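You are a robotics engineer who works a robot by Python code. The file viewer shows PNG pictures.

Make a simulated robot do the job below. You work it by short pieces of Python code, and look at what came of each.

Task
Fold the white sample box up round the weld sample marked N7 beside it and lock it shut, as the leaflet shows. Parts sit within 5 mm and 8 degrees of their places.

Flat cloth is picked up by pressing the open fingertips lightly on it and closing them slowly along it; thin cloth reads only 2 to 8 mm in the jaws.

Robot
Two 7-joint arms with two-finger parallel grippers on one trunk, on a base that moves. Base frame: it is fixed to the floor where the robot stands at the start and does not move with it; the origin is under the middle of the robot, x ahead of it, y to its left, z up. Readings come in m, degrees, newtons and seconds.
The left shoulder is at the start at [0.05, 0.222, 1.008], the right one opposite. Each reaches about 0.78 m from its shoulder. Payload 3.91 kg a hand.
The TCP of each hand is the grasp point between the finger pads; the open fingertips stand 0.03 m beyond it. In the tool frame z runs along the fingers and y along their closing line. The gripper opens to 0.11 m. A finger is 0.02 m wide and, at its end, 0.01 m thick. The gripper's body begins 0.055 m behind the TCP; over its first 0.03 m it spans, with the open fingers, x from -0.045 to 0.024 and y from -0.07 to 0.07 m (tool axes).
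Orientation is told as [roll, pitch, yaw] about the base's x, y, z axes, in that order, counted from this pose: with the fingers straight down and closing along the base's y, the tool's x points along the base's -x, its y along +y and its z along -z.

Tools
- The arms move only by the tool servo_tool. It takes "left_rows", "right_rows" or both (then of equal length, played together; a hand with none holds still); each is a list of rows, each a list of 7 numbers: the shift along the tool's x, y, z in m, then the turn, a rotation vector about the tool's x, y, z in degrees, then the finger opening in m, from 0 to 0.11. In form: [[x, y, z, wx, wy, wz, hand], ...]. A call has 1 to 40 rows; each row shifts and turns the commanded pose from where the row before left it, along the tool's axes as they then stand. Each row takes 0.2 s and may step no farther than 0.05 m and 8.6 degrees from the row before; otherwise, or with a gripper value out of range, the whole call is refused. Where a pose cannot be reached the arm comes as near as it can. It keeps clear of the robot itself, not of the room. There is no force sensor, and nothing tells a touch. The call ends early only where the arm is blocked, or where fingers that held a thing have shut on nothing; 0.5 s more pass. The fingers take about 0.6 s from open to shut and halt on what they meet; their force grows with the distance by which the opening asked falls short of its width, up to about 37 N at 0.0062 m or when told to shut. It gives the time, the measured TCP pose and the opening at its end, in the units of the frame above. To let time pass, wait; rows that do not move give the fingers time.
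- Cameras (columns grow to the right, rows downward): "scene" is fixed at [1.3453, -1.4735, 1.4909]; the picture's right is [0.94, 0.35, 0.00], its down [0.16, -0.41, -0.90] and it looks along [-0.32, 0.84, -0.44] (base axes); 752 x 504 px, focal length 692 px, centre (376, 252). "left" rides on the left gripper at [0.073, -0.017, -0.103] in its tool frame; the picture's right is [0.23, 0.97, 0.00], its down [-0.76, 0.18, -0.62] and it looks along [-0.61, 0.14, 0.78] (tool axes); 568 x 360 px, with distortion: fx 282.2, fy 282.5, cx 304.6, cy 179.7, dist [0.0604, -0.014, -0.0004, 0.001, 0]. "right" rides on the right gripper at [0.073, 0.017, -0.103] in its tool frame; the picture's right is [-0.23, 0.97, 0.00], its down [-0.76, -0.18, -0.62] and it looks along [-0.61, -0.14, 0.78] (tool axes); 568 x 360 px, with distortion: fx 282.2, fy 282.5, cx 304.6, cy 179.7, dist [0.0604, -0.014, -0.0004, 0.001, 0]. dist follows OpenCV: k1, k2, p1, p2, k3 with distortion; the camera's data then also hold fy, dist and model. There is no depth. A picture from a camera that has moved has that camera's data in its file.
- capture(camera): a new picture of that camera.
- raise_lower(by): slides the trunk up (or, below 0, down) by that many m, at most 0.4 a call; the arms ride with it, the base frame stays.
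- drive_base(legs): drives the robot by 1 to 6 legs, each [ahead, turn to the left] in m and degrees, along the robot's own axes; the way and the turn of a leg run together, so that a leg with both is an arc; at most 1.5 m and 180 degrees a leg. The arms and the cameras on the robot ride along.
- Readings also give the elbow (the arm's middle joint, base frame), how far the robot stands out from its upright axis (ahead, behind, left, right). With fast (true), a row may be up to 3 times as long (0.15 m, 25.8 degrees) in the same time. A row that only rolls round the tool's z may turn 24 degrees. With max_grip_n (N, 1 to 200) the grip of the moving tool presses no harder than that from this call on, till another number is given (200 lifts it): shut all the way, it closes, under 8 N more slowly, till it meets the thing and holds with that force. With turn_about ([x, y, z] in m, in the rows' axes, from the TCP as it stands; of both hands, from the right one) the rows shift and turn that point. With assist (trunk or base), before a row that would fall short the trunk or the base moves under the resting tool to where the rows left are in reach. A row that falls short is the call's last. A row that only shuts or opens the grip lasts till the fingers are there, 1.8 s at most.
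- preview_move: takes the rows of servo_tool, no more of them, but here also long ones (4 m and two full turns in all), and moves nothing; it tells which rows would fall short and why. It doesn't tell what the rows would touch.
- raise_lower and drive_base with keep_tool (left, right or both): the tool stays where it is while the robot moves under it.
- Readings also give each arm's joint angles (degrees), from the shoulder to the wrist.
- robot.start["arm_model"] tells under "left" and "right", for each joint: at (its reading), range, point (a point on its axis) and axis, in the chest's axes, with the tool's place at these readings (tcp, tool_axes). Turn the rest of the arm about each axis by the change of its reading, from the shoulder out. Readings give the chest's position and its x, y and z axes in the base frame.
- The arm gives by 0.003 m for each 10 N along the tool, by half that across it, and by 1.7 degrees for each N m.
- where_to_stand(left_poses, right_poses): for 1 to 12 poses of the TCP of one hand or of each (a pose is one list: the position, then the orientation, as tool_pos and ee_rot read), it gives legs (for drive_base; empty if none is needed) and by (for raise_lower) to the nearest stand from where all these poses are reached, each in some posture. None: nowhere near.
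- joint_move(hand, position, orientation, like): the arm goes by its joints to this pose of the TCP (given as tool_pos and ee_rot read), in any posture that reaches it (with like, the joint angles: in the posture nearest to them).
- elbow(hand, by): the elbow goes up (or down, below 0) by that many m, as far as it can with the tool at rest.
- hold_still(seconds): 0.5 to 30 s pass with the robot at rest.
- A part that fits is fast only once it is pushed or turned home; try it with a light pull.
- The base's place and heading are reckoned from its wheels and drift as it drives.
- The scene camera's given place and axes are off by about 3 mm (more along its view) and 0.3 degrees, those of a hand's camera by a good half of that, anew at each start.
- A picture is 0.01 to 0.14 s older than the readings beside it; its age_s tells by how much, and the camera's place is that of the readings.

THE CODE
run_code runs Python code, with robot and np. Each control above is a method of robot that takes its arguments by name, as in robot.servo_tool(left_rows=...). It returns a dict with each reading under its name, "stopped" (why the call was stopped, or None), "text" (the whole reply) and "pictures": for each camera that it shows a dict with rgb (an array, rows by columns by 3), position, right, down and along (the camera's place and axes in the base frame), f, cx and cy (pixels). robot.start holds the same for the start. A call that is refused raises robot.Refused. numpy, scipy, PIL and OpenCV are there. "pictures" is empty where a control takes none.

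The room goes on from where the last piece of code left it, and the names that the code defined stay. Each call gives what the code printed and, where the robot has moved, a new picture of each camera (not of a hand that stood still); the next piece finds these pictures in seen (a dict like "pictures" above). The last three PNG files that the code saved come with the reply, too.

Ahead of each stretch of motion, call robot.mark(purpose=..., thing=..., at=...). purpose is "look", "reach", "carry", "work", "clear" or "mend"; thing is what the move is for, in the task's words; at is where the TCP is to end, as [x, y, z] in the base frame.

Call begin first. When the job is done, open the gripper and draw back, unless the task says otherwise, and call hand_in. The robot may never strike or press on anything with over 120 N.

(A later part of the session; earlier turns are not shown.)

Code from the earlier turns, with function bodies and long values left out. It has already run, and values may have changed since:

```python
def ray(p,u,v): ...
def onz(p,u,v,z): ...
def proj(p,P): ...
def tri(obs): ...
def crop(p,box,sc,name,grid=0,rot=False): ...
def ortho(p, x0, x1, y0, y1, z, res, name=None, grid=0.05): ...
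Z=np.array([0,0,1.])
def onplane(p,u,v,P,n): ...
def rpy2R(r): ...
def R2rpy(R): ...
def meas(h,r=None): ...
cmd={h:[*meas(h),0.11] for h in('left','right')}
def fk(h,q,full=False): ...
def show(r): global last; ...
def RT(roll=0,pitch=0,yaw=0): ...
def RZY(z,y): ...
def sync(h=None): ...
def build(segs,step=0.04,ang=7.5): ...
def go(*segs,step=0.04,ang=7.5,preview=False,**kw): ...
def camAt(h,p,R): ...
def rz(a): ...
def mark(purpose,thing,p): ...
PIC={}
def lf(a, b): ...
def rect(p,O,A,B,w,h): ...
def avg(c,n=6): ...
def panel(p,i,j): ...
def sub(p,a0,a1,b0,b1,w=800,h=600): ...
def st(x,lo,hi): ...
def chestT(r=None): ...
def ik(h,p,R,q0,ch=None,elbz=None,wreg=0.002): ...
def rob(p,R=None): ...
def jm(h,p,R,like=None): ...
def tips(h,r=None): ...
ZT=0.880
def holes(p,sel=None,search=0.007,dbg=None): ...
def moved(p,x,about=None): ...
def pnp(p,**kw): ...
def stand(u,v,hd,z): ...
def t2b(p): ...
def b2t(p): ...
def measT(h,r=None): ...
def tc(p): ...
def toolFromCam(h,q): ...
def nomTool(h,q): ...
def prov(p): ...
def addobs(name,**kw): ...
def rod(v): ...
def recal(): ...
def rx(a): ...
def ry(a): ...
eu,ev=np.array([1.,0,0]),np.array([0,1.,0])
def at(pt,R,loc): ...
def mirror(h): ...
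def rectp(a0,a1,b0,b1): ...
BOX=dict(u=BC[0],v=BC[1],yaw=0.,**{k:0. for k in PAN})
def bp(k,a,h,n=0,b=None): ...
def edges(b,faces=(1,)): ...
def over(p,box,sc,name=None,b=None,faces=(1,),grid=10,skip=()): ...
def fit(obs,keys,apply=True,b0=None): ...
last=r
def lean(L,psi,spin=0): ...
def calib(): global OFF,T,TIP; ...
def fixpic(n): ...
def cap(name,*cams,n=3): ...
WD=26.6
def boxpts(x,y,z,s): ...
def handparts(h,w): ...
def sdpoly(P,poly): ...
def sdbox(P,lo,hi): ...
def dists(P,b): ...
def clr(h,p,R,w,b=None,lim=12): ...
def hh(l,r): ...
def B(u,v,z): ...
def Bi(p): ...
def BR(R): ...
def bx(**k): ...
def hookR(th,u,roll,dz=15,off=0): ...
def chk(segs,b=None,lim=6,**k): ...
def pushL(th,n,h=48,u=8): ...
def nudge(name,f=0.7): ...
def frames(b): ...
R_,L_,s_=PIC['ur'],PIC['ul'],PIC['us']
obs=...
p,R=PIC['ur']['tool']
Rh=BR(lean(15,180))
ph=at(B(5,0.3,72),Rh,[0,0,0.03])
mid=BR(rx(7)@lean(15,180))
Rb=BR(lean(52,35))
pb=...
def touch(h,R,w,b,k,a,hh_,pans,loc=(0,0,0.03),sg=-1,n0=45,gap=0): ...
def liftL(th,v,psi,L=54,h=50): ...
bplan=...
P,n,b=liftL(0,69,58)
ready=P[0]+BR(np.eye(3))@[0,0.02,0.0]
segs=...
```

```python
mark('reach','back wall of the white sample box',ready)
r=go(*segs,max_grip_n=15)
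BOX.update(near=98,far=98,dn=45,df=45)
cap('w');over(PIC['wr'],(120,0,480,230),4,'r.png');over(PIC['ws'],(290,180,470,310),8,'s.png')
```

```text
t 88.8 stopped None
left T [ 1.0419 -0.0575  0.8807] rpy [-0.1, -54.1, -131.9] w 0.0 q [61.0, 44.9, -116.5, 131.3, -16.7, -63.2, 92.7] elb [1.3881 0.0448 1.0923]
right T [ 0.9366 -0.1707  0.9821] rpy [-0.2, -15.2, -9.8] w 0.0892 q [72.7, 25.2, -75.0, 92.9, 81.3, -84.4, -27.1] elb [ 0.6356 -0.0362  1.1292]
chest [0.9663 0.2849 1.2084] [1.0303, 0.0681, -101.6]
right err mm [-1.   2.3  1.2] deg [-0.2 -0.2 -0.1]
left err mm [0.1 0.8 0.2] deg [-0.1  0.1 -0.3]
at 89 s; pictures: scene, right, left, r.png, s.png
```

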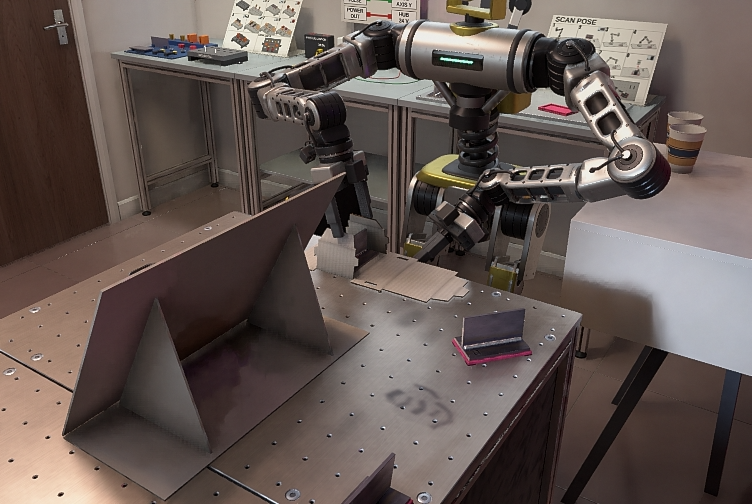

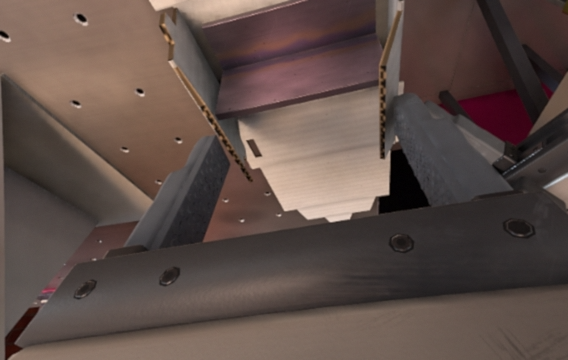

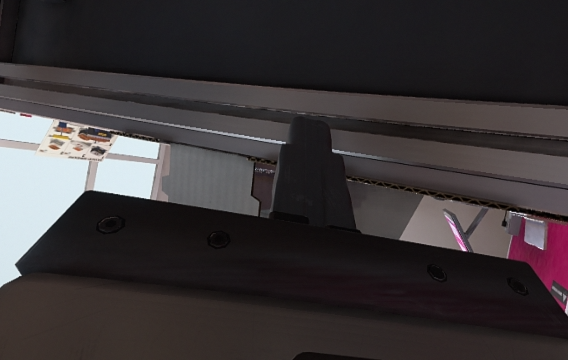

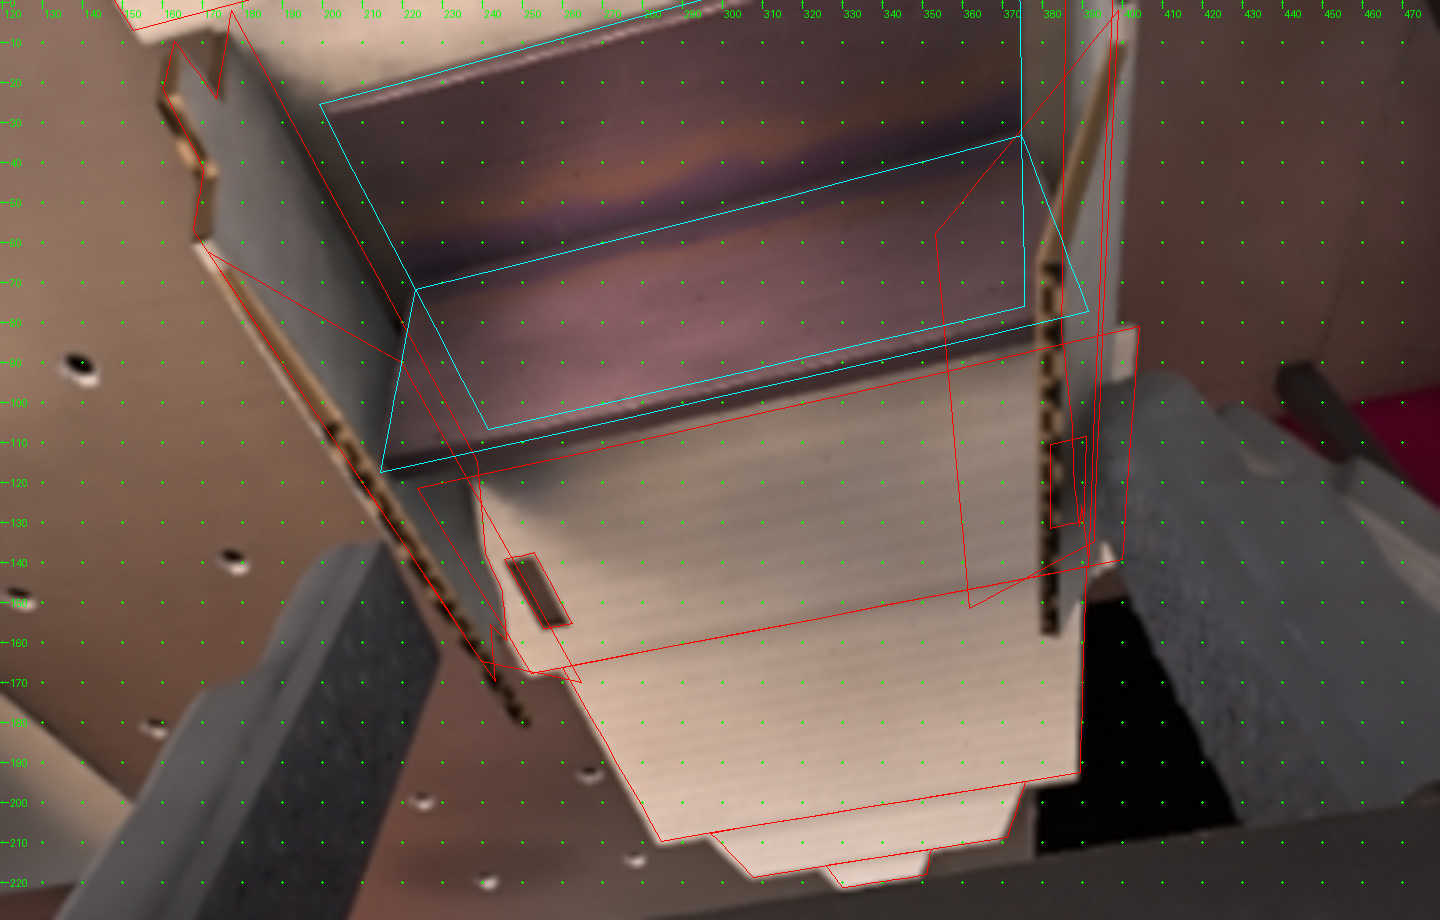

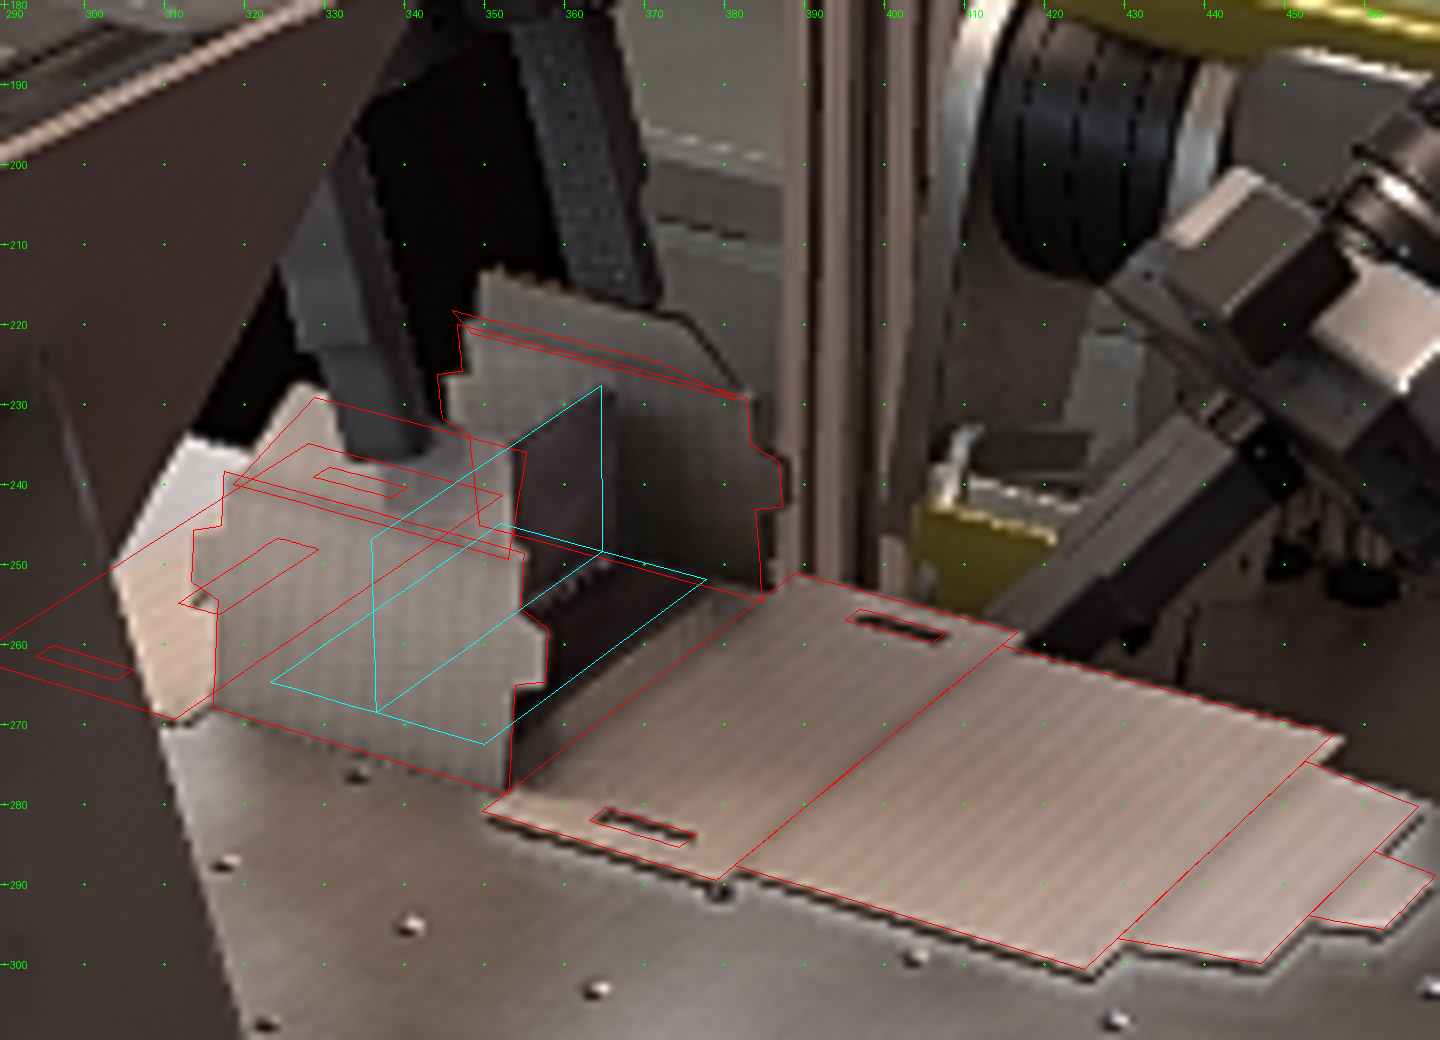

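```python
p0=cmd['right'][0].copy()+[0,-0.0005,0]
mark('work','side walls of the white sample box',p0-Z*0.009)
r=go(*[dict(right=(p0-Z*dz/1000,None,w/1000)) for w,dz in[(84,2),(79,4),(74,6),(69,8),(65,9),(65,9)]],max_grip_n=25)
BOX.update(dn=65,df=65)
cap('x','right','scene');over(PIC['xr'],(120,0,480,230),4,'r.png');over(PIC['xs'],(290,180,470,310),8,'s.png')
```

```text
t 90.1 stopped None
left T [ 1.0416 -0.0575  0.8812] rpy [0.0, -54.2, -131.9] w 0.0 q [61.1, 44.8, -116.5, 131.3, -16.6, -63.3, 92.7] elb [1.3886 0.0464 1.0917]
right T [ 0.9379 -0.1715  0.9789] rpy [-0.5, -15.5, -9.6] w 0.065 q [72.1, 25.3, -75.1, 92.7, 80.8, -83.7, -27.6] elb [ 0.637  -0.0332  1.1283]
chest [0.9679 0.2858 1.2083] [1.0303, 0.0681, -101.6]
right err mm [0.3 1.9 7. ] deg [-0.5 -0.5 -0. ]
at 90 s; pictures: scene, right, r.png, s.png
```

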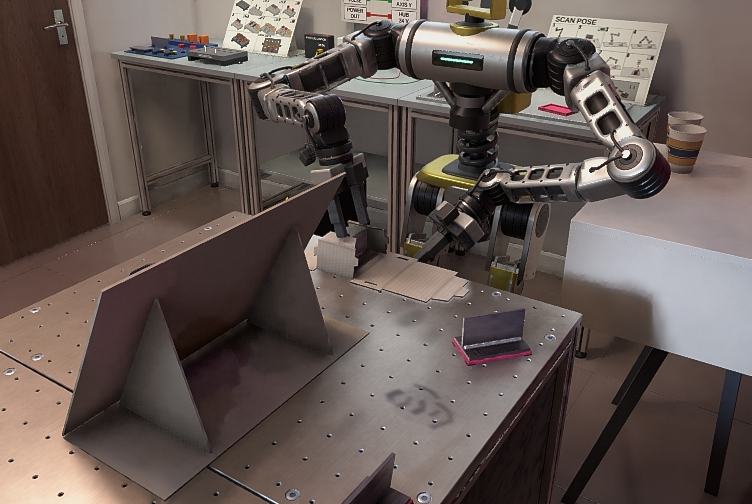

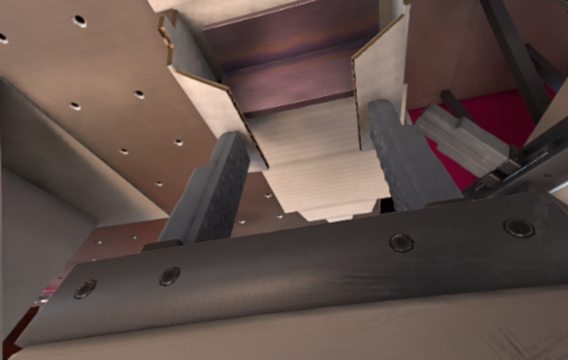

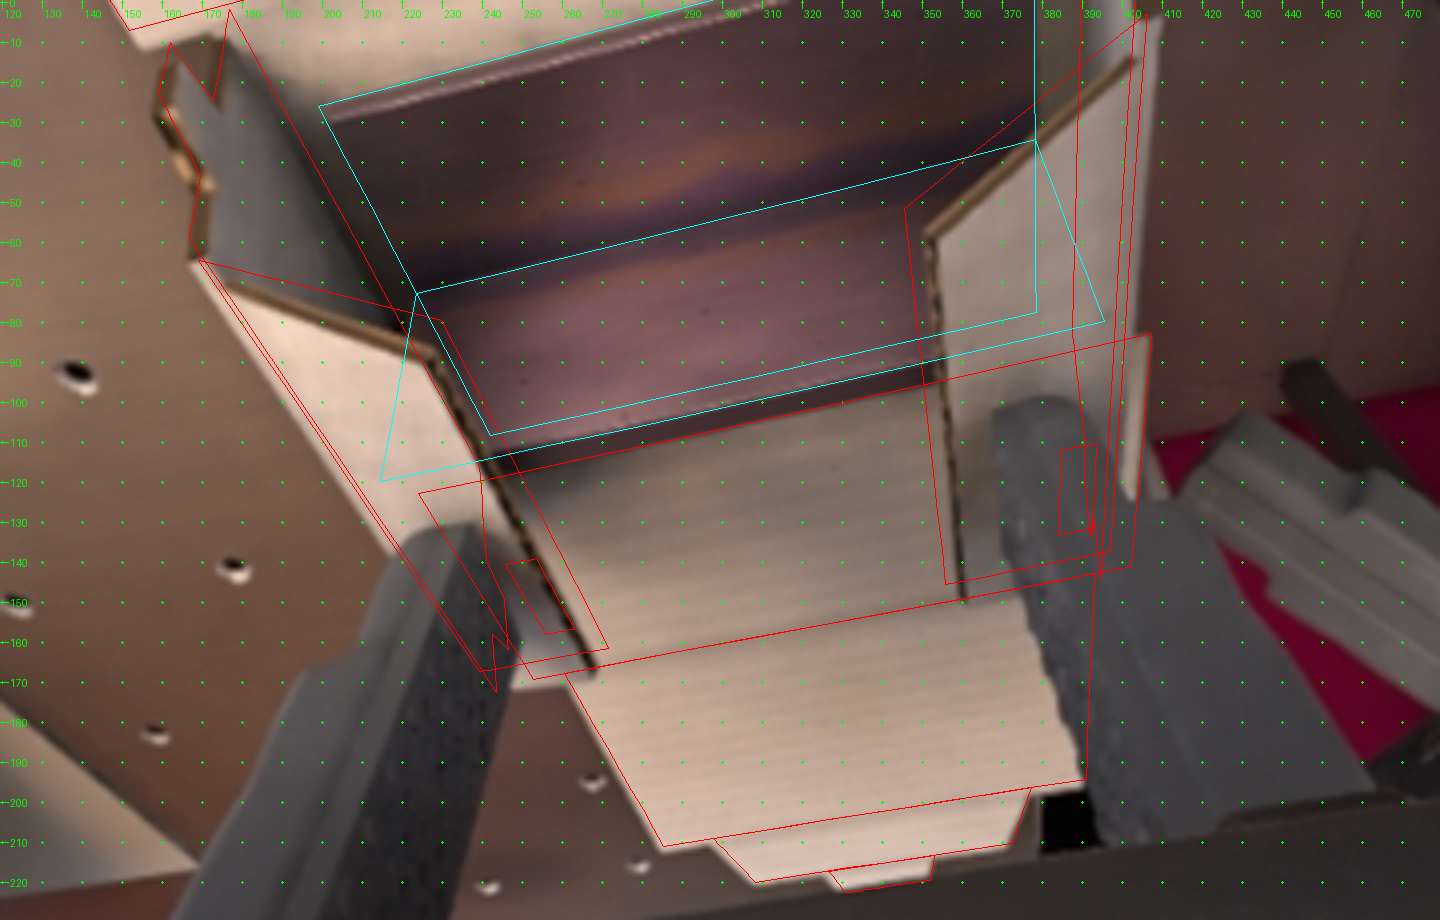

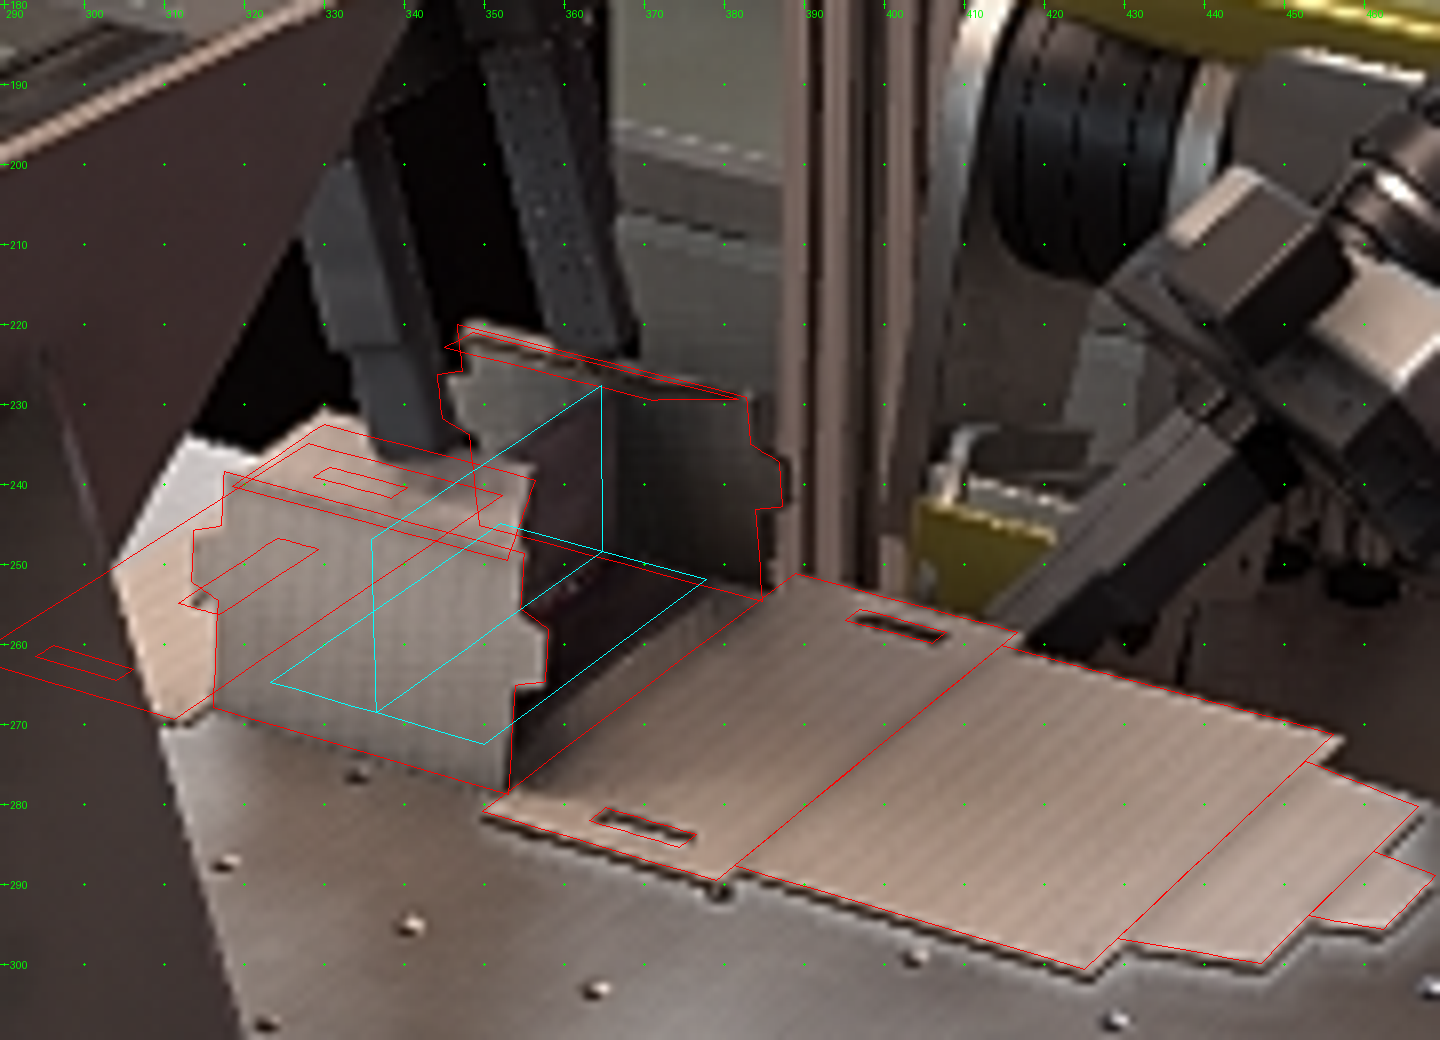

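```python
P,n,b=liftL(0,69,58)
mark('reach','back wall of the white sample box',P[0])
r=go(dict(right=(None,None,0.083),left=(P[0]-Z*0.001,P[1]),ramp=True,n=4))
BOX.update(near=90,far=90,dn=62,df=62)
cap('y');over(PIC['yr'],(120,0,480,230),4,'r.png',faces=(1,-1));over(PIC['ys'],(290,180,470,310),8,'s.png');over(PIC['yl'],(120,100,480,240),4,'l.png',faces=(-1,))
```

```text
t 91.2 stopped None
left T [ 1.0426 -0.0784  0.8806] rpy [-0.1, -54.1, -131.9] w 0.0 q [62.7, 44.9, -115.0, 128.6, -13.9, -59.9, 92.1] elb [1.3898 0.0463 1.0973]
right T [ 0.9371 -0.1741  0.9778] rpy [-0.3, -15.1, -9.8] w 0.0829 q [72.3, 25.0, -75.1, 92.1, 80.9, -84.0, -27.7] elb [ 0.6352 -0.0339  1.1328]
chest [0.9679 0.2854 1.2083] [1.0303, 0.0681, -101.6]
right err mm [-0.5 -0.7  5.9] deg [-0.3 -0.1 -0.2]
left err mm [ 0.1 -0.1  1.1] deg [-0.1  0.1 -0.3]
at 91 s; pictures: scene, right, left, r.png, s.png, l.png
```

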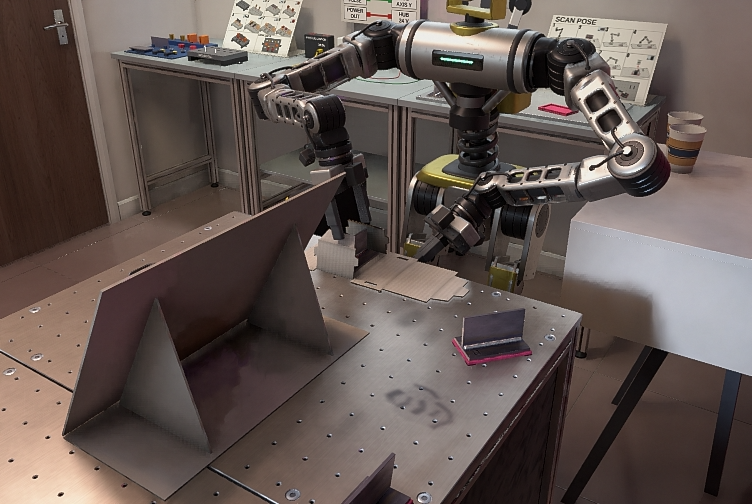

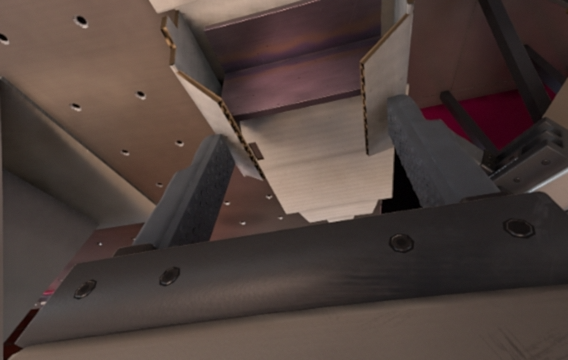

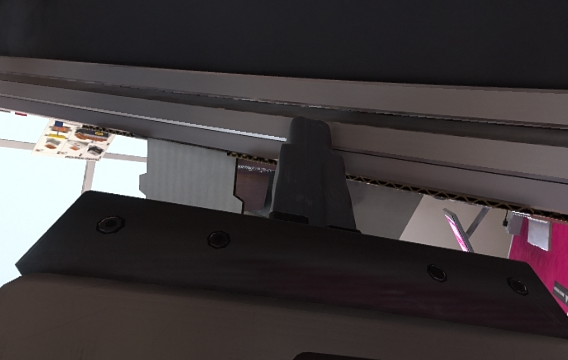

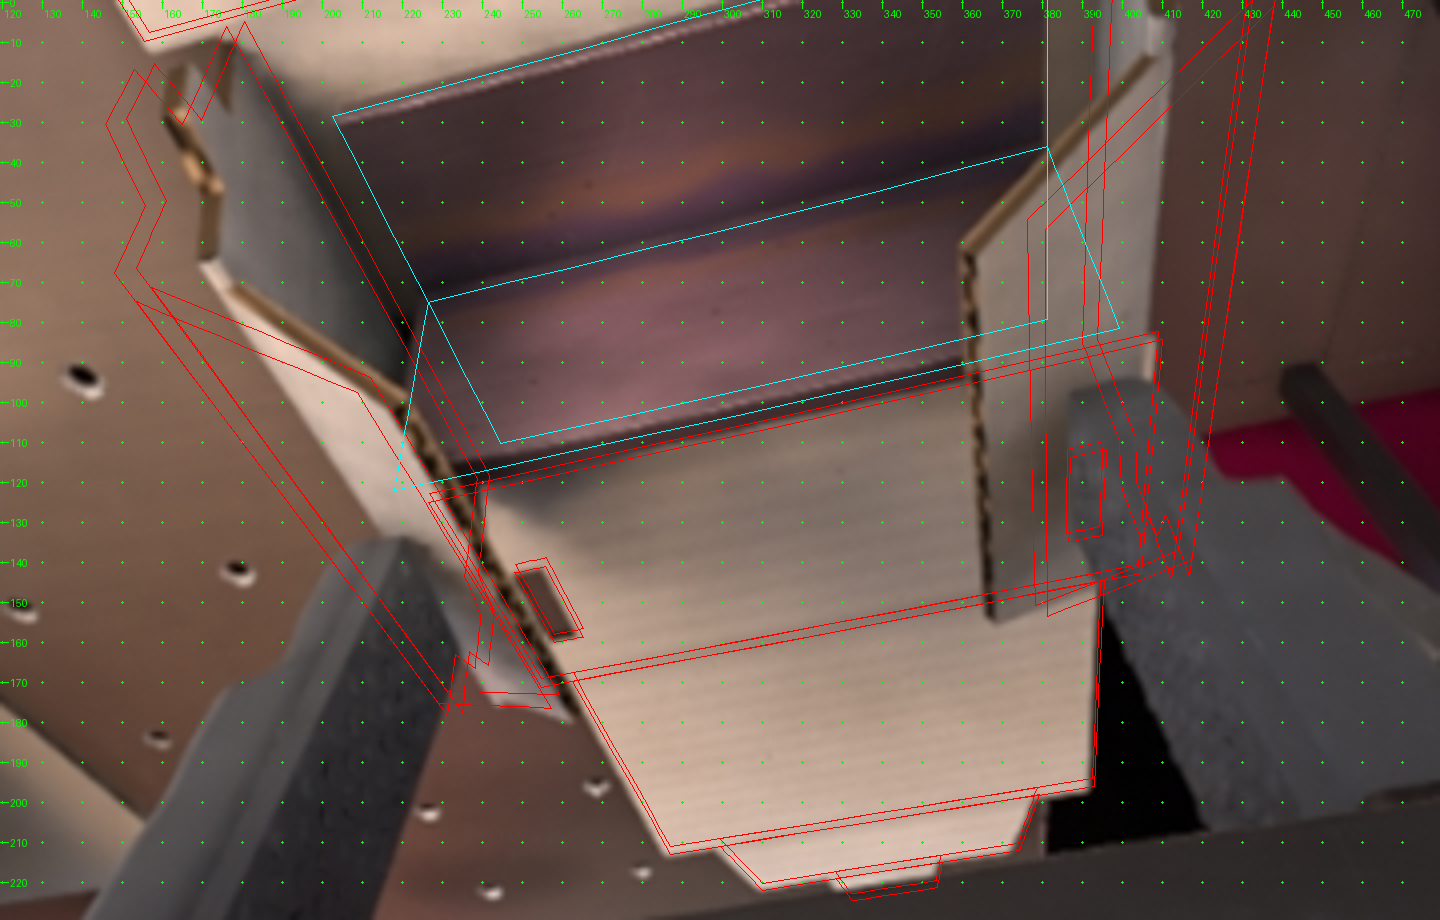

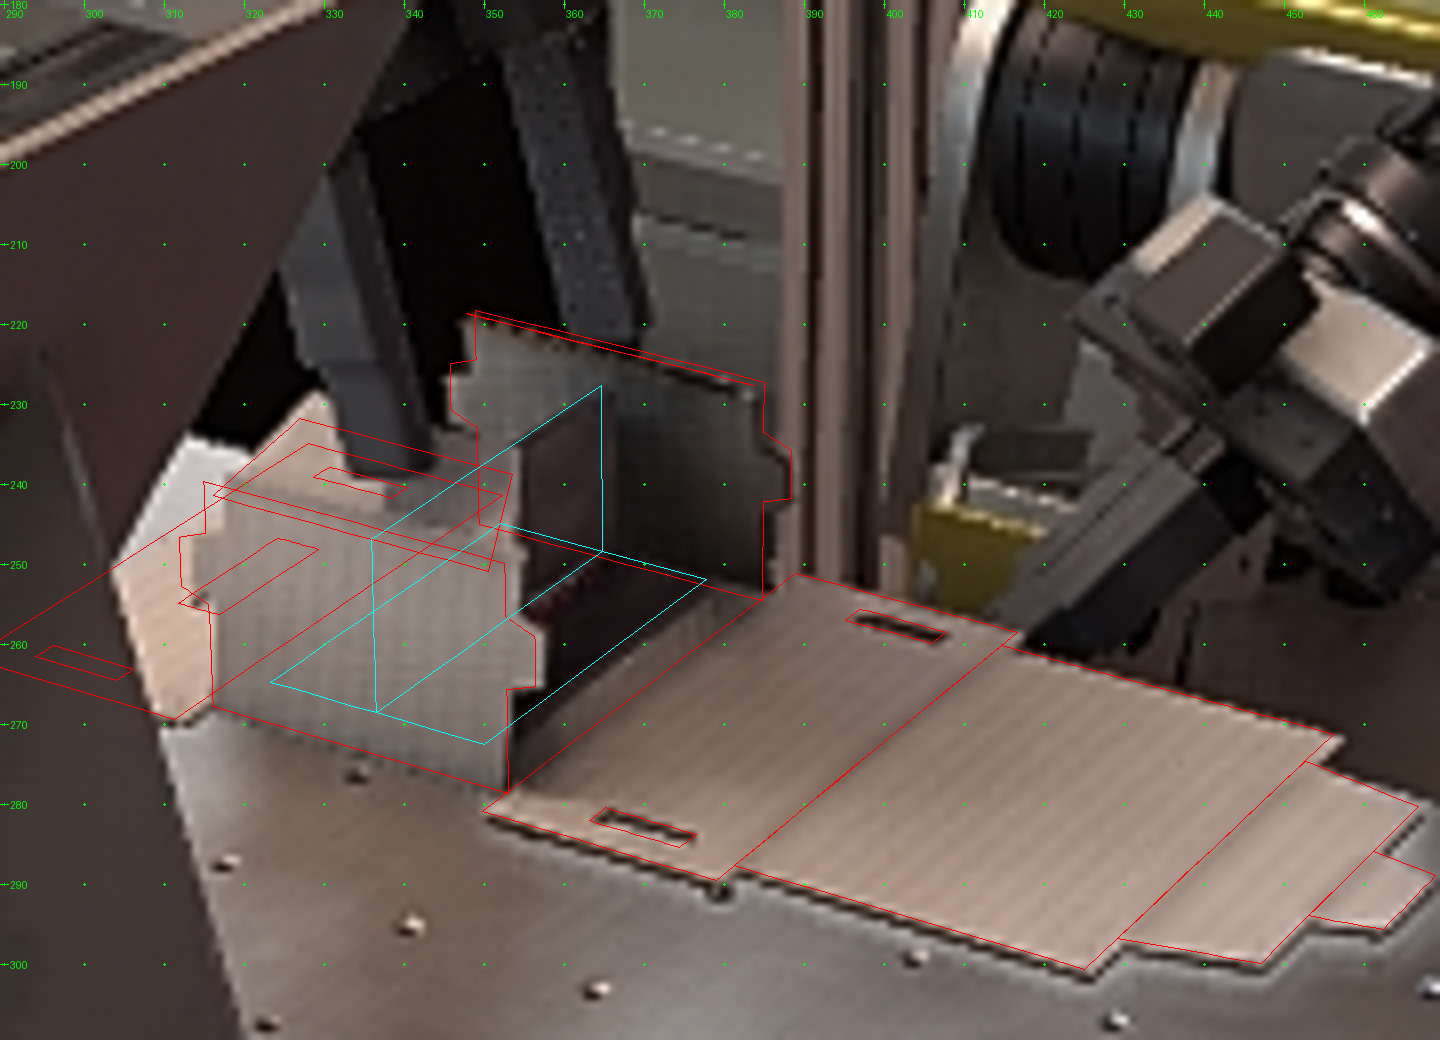

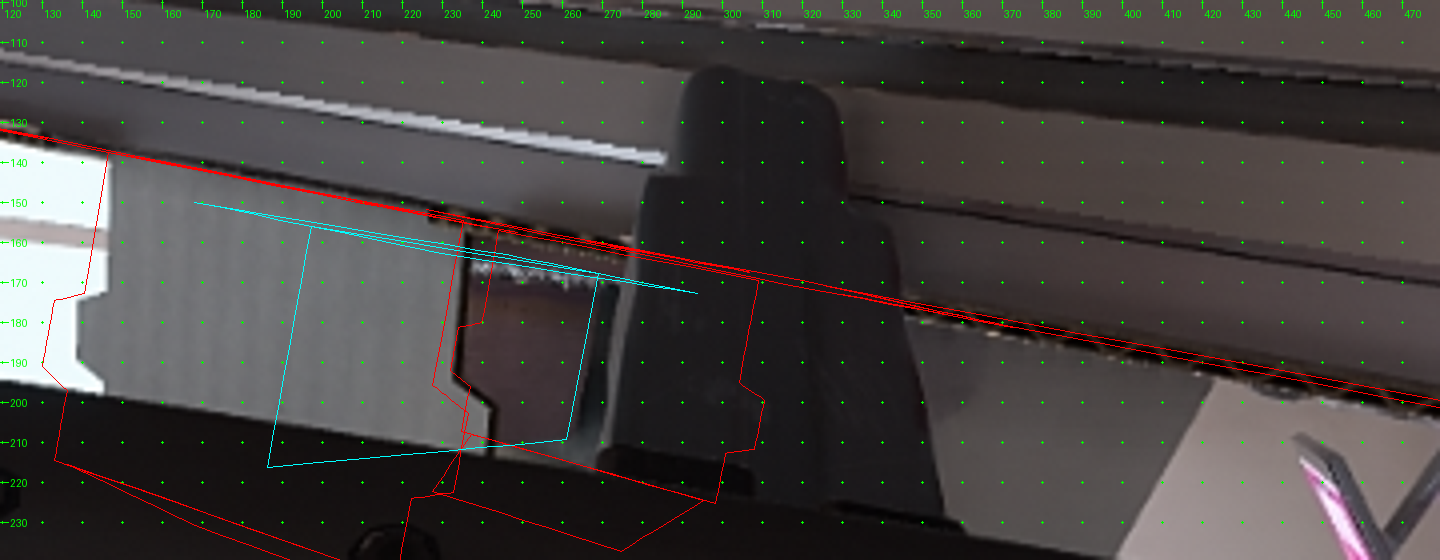

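```python
p0=cmd['right'][0].copy()
mark('mend','side walls of the white sample box',p0-Z*0.007)
r=go(*[dict(right=(p0-Z*dz/1000,None,w/1000)) for w,dz in[(77,0),(71,0.5),(66,2),(61,4),(61,6),(61,6.3)]],max_grip_n=30)
cap('z0','right')
r=go(*[dict(right=(p0-Z*dz/1000+ev*0.0008,None,w/1000)) for w,dz in[(65.5,6.6),(70,6.6),(74.5,6.5),(78.5,6.3),(78.5,6.3)]])
BOX.update(near=90,far=90,dn=78,df=78)
cap('z');over(PIC['z0r'],(120,0,480,230),3,'r0.png',b=bx(near=98,far=98,dn=70,df=70),faces=(-1,));over(PIC['zr'],(120,0,480,230),4,'r.png',faces=(-1,));over(PIC['zl'],(120,100,480,240),4,'l.png',faces=(-1,))
```

```text
t 93.0 stopped None
left T [ 1.0423 -0.0762  0.8809] rpy [-0.1, -54.1, -131.9] w 0.0 q [62.6, 44.8, -115.1, 128.6, -13.9, -59.9, 92.1] elb [1.3898 0.0463 1.0973]
right T [ 0.9379 -0.1743  0.9726] rpy [-0.3, -15.1, -9.8] w 0.0603 q [71.7, 24.9, -75.4, 91.9, 80.3, -83.4, -27.9] elb [ 0.6377 -0.0337  1.1249]
chest [0.968  0.2856 1.2083] [1.0303, 0.0681, -101.6]
right err mm [ 0.3 -0.9  7. ] deg [-0.3 -0.1 -0.2]
t 94.4 stopped None
left T [ 1.0422 -0.0762  0.8809] rpy [-0.1, -54.1, -132.0] w 0.0 q [62.6, 44.9, -115.1, 128.6, -13.9, -59.9, 92.1] elb [1.3898 0.0463 1.0973]
right T [ 0.9377 -0.1727  0.9714] rpy [-0.2, -15.1, -9.8] w 0.0791 q [71.5, 25.0, -75.4, 92.2, 80.4, -83.4, -27.7] elb [ 0.6377 -0.0325  1.1244]
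chest [0.9678 0.2857 1.2083] [1.0303, 0.0681, -101.6]
right err mm [ 0.1 -0.1  5.8] deg [-0.2 -0.1 -0.1]
at 94 s; pictures: scene, right, r0.png, r.png, l.png
```

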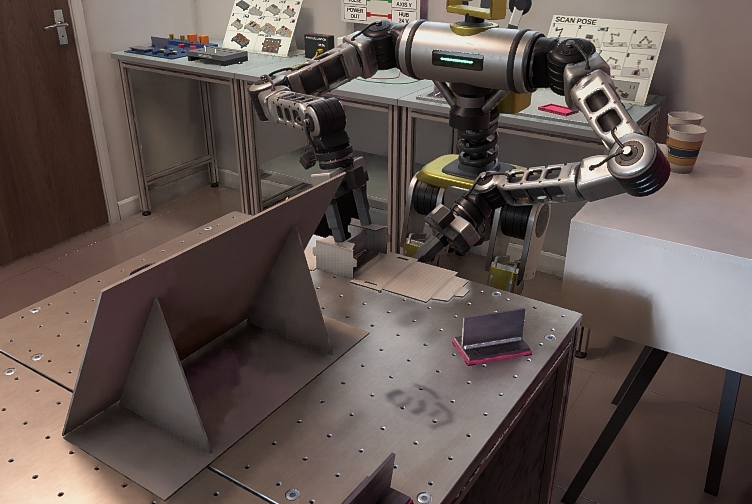

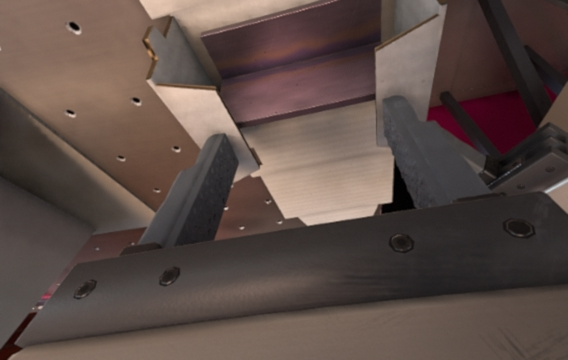

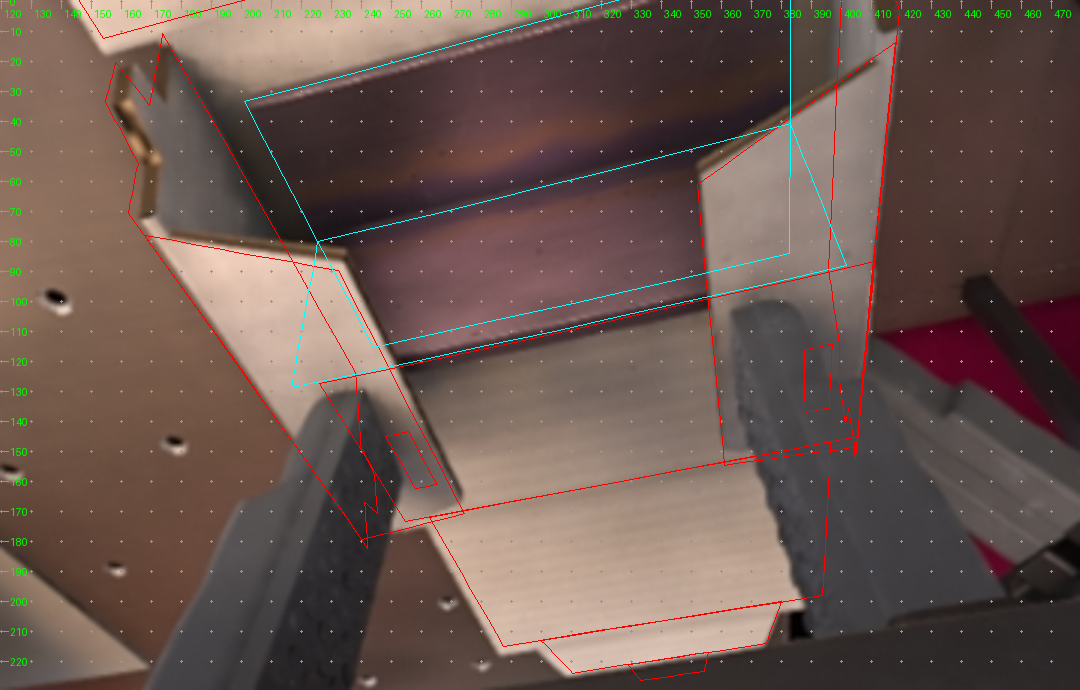

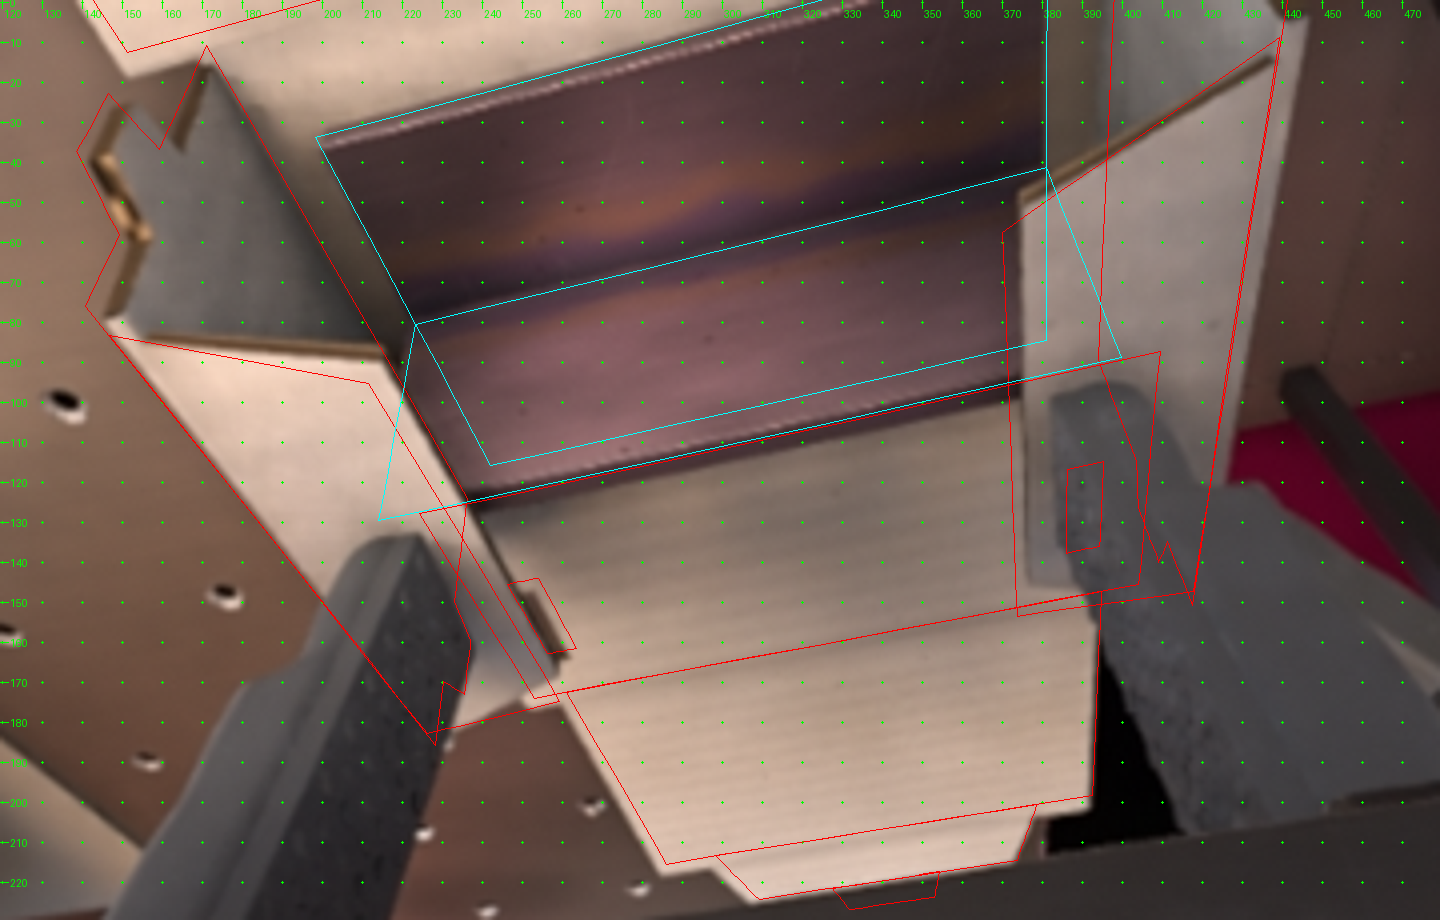

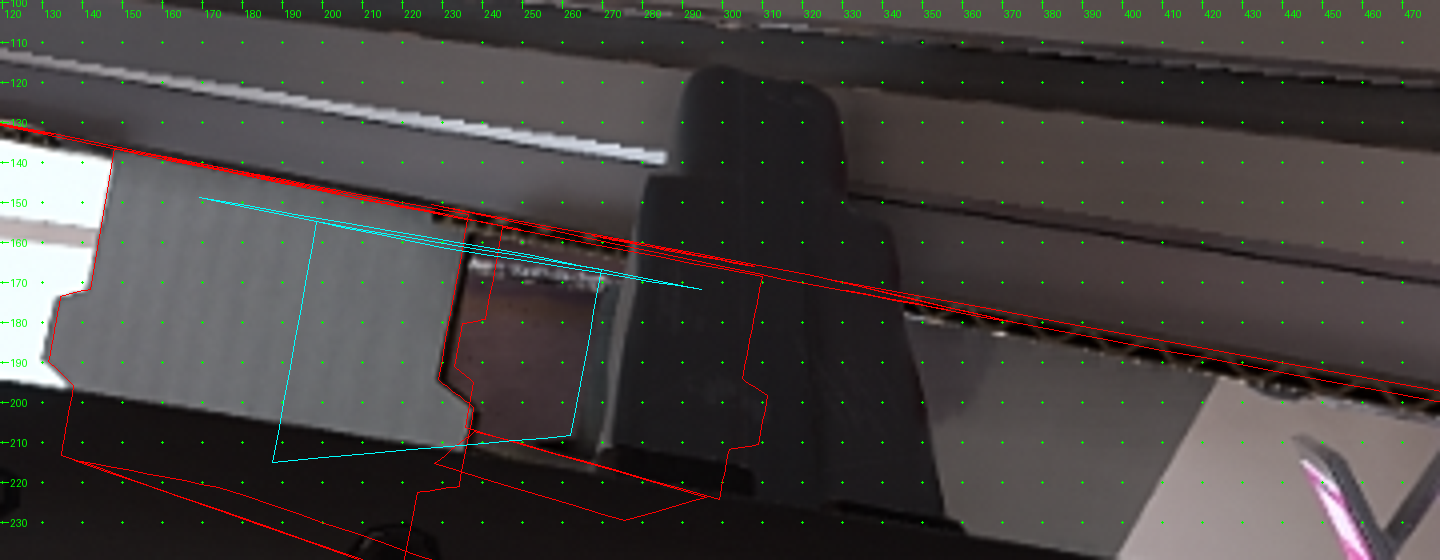

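```python
BOX.update(dn=88,df=88)
segs=[dict(left=liftL(*a)[0]) for a in bplan[1:]]
segs[0]['right']=(cmd['right'][0]-ev*0.001,)
mark('work','back wall of the white sample box',segs[-1]['left'][0])
r=go(*segs)
BOX['back']=69
cap('A');over(PIC['Ar'],(120,0,480,230),4,'r.png');over(PIC['As'],(290,140,470,310),6,'s.png',faces=(-1,));over(PIC['Al'],(120,20,500,240),4,'l.png',faces=(-1,))
```

```text
t 96.9 stopped None
left T [ 1.0315 -0.1309  0.9427] rpy [0.2, -53.8, -160.0] w 0.0 q [89.7, 47.9, -123.2, 120.5, 12.4, -18.1, 69.1] elb [1.403  0.0269 1.1966]
right T [ 0.9383 -0.1731  0.9712] rpy [-0.3, -15.2, -10.0] w 0.079 q [71.5, 24.9, -75.4, 92.0, 80.3, -83.3, -27.7] elb [ 0.6377 -0.0325  1.1244]
chest [0.9681 0.2855 1.2086] [1.0303, 0.0681, -101.6]
right err mm [0.7 0.6 5.6] deg [-0.3 -0.2 -0.4]
left err mm [0.6 0.3 1.5] deg [-0.  -0.2 -0.1]
at 97 s; pictures: scene, left, r.png, s.png, l.png
```

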